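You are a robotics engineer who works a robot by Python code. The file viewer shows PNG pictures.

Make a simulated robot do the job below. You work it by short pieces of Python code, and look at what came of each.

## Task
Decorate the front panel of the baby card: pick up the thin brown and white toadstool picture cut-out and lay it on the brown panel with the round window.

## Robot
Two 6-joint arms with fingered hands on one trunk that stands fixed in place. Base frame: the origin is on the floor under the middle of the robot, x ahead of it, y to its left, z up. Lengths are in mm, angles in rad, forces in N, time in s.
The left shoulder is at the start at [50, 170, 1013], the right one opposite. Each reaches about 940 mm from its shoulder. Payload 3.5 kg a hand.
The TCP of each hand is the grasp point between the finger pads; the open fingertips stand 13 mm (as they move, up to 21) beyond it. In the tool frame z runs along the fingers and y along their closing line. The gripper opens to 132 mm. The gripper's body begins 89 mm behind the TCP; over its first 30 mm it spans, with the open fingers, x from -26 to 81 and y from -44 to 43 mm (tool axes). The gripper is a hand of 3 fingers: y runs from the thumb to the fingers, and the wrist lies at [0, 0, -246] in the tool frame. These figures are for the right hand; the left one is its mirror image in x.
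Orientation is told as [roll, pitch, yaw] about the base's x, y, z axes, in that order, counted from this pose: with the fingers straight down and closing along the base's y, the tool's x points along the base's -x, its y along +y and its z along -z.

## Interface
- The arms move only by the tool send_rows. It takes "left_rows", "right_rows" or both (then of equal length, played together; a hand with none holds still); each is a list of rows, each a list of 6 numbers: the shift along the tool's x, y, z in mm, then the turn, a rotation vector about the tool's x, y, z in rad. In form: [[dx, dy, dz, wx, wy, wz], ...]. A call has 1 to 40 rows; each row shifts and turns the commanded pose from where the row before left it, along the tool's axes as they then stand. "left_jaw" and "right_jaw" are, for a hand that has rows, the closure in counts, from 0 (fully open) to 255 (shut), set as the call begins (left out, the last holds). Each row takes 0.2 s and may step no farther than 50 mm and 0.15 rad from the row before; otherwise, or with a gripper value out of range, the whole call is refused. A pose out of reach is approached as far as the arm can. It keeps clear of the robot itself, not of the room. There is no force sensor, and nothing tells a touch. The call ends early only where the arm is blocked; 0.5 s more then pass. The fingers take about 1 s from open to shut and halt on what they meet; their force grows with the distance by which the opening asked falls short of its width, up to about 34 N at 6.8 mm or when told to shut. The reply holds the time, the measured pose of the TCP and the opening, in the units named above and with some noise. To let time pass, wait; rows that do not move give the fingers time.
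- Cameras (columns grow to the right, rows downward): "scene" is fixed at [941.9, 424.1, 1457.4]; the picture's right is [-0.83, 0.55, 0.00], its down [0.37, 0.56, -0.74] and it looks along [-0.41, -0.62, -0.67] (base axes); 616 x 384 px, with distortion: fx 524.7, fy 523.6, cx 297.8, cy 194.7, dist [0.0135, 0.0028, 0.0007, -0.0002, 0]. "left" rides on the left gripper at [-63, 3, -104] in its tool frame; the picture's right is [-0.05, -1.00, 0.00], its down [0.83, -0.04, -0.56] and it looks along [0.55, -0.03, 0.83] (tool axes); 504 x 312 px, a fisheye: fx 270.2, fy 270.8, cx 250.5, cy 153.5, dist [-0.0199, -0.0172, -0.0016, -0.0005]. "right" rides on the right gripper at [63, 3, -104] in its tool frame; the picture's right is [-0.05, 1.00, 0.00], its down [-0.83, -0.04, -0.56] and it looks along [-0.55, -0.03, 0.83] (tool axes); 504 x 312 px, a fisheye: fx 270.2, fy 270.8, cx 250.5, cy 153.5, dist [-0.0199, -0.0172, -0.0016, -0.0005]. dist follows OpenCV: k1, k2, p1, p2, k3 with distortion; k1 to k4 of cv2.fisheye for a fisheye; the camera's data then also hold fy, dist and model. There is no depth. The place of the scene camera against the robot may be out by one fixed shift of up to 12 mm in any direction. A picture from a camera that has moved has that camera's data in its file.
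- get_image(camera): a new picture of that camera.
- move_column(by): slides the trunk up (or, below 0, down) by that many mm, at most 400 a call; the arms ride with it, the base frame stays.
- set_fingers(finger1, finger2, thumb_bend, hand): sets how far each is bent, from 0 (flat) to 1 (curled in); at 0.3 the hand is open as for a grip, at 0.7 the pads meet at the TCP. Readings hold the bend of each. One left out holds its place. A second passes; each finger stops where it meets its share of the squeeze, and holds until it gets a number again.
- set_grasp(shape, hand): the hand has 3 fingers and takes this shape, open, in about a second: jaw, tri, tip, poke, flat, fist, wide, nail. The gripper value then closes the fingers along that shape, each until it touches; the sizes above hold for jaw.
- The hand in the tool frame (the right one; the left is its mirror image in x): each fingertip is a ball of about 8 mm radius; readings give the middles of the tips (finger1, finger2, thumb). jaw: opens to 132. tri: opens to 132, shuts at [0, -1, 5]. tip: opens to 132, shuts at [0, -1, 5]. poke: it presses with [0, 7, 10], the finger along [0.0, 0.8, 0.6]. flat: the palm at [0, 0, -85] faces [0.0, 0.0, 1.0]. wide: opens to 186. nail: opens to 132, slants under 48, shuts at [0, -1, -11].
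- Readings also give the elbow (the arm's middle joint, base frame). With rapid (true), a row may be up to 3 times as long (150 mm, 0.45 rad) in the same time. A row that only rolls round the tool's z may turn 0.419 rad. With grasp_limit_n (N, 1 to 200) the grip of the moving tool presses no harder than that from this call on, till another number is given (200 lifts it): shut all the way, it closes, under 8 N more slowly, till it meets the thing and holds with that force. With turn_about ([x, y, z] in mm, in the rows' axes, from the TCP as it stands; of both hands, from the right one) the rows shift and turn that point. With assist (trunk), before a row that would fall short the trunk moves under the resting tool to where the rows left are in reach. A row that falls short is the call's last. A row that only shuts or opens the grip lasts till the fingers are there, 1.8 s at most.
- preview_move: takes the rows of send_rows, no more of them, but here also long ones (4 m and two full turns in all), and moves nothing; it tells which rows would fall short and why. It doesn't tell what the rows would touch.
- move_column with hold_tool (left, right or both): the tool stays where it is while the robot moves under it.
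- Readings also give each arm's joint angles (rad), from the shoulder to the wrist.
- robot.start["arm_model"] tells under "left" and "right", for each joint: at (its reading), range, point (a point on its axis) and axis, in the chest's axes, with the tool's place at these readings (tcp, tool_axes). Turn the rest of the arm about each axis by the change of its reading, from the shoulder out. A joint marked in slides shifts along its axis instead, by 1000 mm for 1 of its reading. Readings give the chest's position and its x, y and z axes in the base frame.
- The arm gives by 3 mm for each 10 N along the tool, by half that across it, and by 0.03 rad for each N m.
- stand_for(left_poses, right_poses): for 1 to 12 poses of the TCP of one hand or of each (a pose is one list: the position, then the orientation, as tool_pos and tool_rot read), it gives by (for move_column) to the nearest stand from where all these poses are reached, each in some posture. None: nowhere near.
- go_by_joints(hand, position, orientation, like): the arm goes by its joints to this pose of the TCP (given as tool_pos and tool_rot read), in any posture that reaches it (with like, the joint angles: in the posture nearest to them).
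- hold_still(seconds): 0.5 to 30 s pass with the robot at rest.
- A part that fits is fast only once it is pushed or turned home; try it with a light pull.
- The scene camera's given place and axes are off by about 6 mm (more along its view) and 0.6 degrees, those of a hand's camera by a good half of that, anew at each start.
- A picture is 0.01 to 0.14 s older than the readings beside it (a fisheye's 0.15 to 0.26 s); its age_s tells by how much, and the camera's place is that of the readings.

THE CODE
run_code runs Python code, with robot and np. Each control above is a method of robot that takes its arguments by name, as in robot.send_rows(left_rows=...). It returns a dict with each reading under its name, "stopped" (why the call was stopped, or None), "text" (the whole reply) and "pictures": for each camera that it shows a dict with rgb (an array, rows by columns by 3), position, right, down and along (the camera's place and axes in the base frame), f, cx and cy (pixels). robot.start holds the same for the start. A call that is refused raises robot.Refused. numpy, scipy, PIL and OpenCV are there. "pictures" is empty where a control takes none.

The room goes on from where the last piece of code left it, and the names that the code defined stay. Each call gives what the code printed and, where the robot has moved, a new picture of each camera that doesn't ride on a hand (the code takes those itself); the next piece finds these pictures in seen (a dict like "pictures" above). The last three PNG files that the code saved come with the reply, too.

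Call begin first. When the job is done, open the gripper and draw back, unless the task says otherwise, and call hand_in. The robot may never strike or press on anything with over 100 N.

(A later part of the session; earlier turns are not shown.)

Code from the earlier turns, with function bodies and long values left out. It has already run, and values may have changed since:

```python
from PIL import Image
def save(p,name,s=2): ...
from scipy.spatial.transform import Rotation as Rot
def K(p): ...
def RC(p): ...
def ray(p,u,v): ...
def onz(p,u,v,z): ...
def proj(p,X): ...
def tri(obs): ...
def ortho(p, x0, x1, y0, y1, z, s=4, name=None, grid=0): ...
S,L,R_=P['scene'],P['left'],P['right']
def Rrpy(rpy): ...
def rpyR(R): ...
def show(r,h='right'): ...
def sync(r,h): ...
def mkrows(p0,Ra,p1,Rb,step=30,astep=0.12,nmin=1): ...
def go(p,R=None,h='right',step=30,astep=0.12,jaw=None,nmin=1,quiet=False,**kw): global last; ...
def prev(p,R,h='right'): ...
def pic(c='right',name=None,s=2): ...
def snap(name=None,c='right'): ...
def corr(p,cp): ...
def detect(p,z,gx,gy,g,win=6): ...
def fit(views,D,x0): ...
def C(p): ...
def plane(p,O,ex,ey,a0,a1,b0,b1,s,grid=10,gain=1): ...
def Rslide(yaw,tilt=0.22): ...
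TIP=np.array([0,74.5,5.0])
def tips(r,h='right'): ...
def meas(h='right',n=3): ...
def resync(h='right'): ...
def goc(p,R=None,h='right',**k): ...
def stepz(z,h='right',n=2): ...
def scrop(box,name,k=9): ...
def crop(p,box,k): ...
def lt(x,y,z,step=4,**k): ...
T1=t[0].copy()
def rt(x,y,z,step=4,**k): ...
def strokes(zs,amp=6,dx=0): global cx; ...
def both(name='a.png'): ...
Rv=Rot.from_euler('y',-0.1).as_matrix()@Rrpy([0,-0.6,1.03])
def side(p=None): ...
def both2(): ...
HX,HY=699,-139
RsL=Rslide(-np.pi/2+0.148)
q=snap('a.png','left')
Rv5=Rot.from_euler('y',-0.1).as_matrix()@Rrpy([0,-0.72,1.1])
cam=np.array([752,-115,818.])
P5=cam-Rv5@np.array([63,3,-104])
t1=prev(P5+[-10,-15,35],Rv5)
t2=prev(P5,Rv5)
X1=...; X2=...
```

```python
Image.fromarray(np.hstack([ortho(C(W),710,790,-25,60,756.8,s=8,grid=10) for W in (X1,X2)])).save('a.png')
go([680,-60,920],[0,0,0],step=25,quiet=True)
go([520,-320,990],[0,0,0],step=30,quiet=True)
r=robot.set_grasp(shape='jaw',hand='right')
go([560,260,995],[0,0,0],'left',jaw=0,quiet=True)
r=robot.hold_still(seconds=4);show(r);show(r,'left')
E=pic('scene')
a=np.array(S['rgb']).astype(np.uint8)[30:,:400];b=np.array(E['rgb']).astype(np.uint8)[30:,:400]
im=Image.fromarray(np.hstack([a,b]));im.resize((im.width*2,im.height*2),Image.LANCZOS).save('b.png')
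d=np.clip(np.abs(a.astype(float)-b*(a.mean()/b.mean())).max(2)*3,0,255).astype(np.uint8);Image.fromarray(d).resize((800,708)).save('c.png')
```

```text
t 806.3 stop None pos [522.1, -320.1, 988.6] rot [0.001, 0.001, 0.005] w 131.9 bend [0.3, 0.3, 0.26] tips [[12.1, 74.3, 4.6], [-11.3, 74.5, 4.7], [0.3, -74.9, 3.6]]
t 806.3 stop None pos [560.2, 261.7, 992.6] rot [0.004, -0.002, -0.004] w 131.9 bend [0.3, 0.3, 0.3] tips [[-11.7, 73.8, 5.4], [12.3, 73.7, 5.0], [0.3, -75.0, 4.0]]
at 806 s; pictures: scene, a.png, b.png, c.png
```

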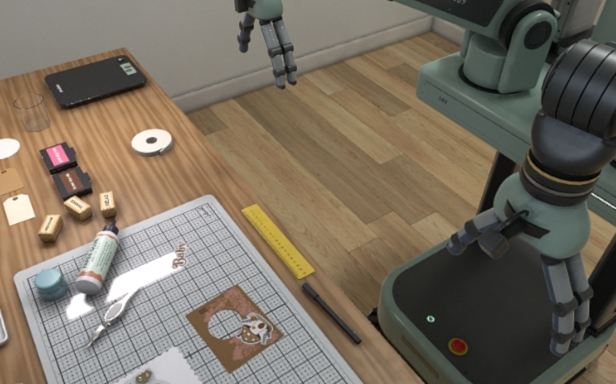

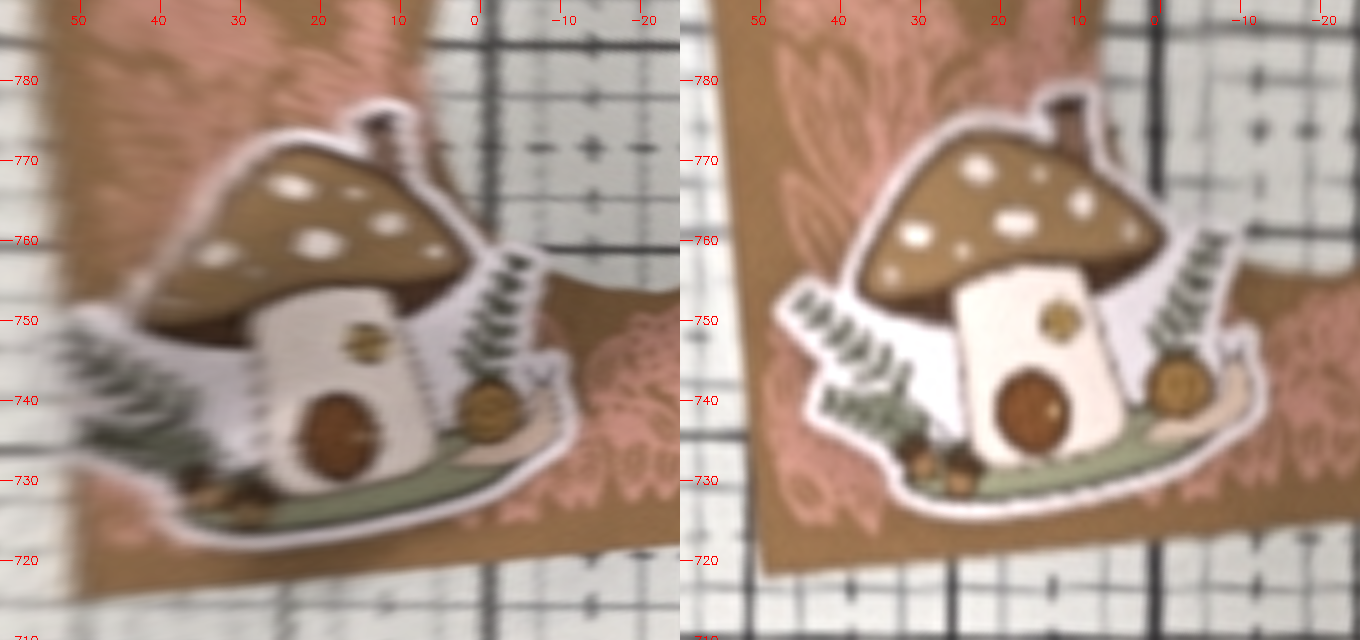

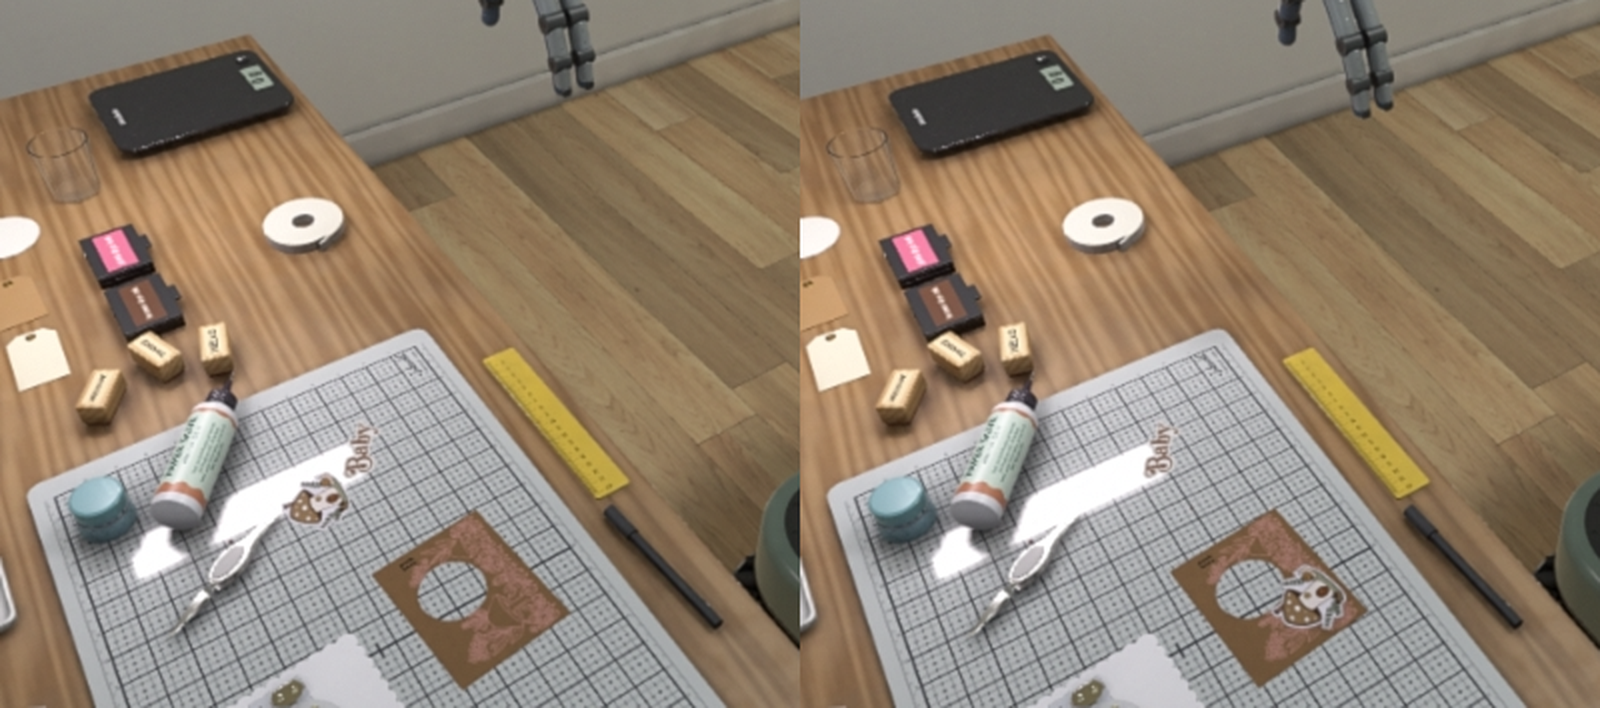

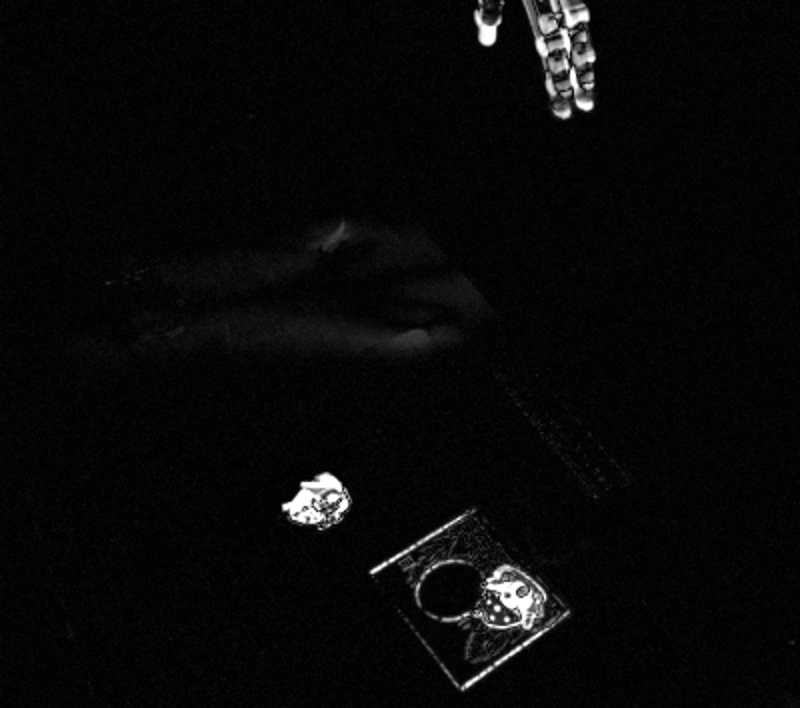

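Request:
hand_in()

```text
Handed in.
```

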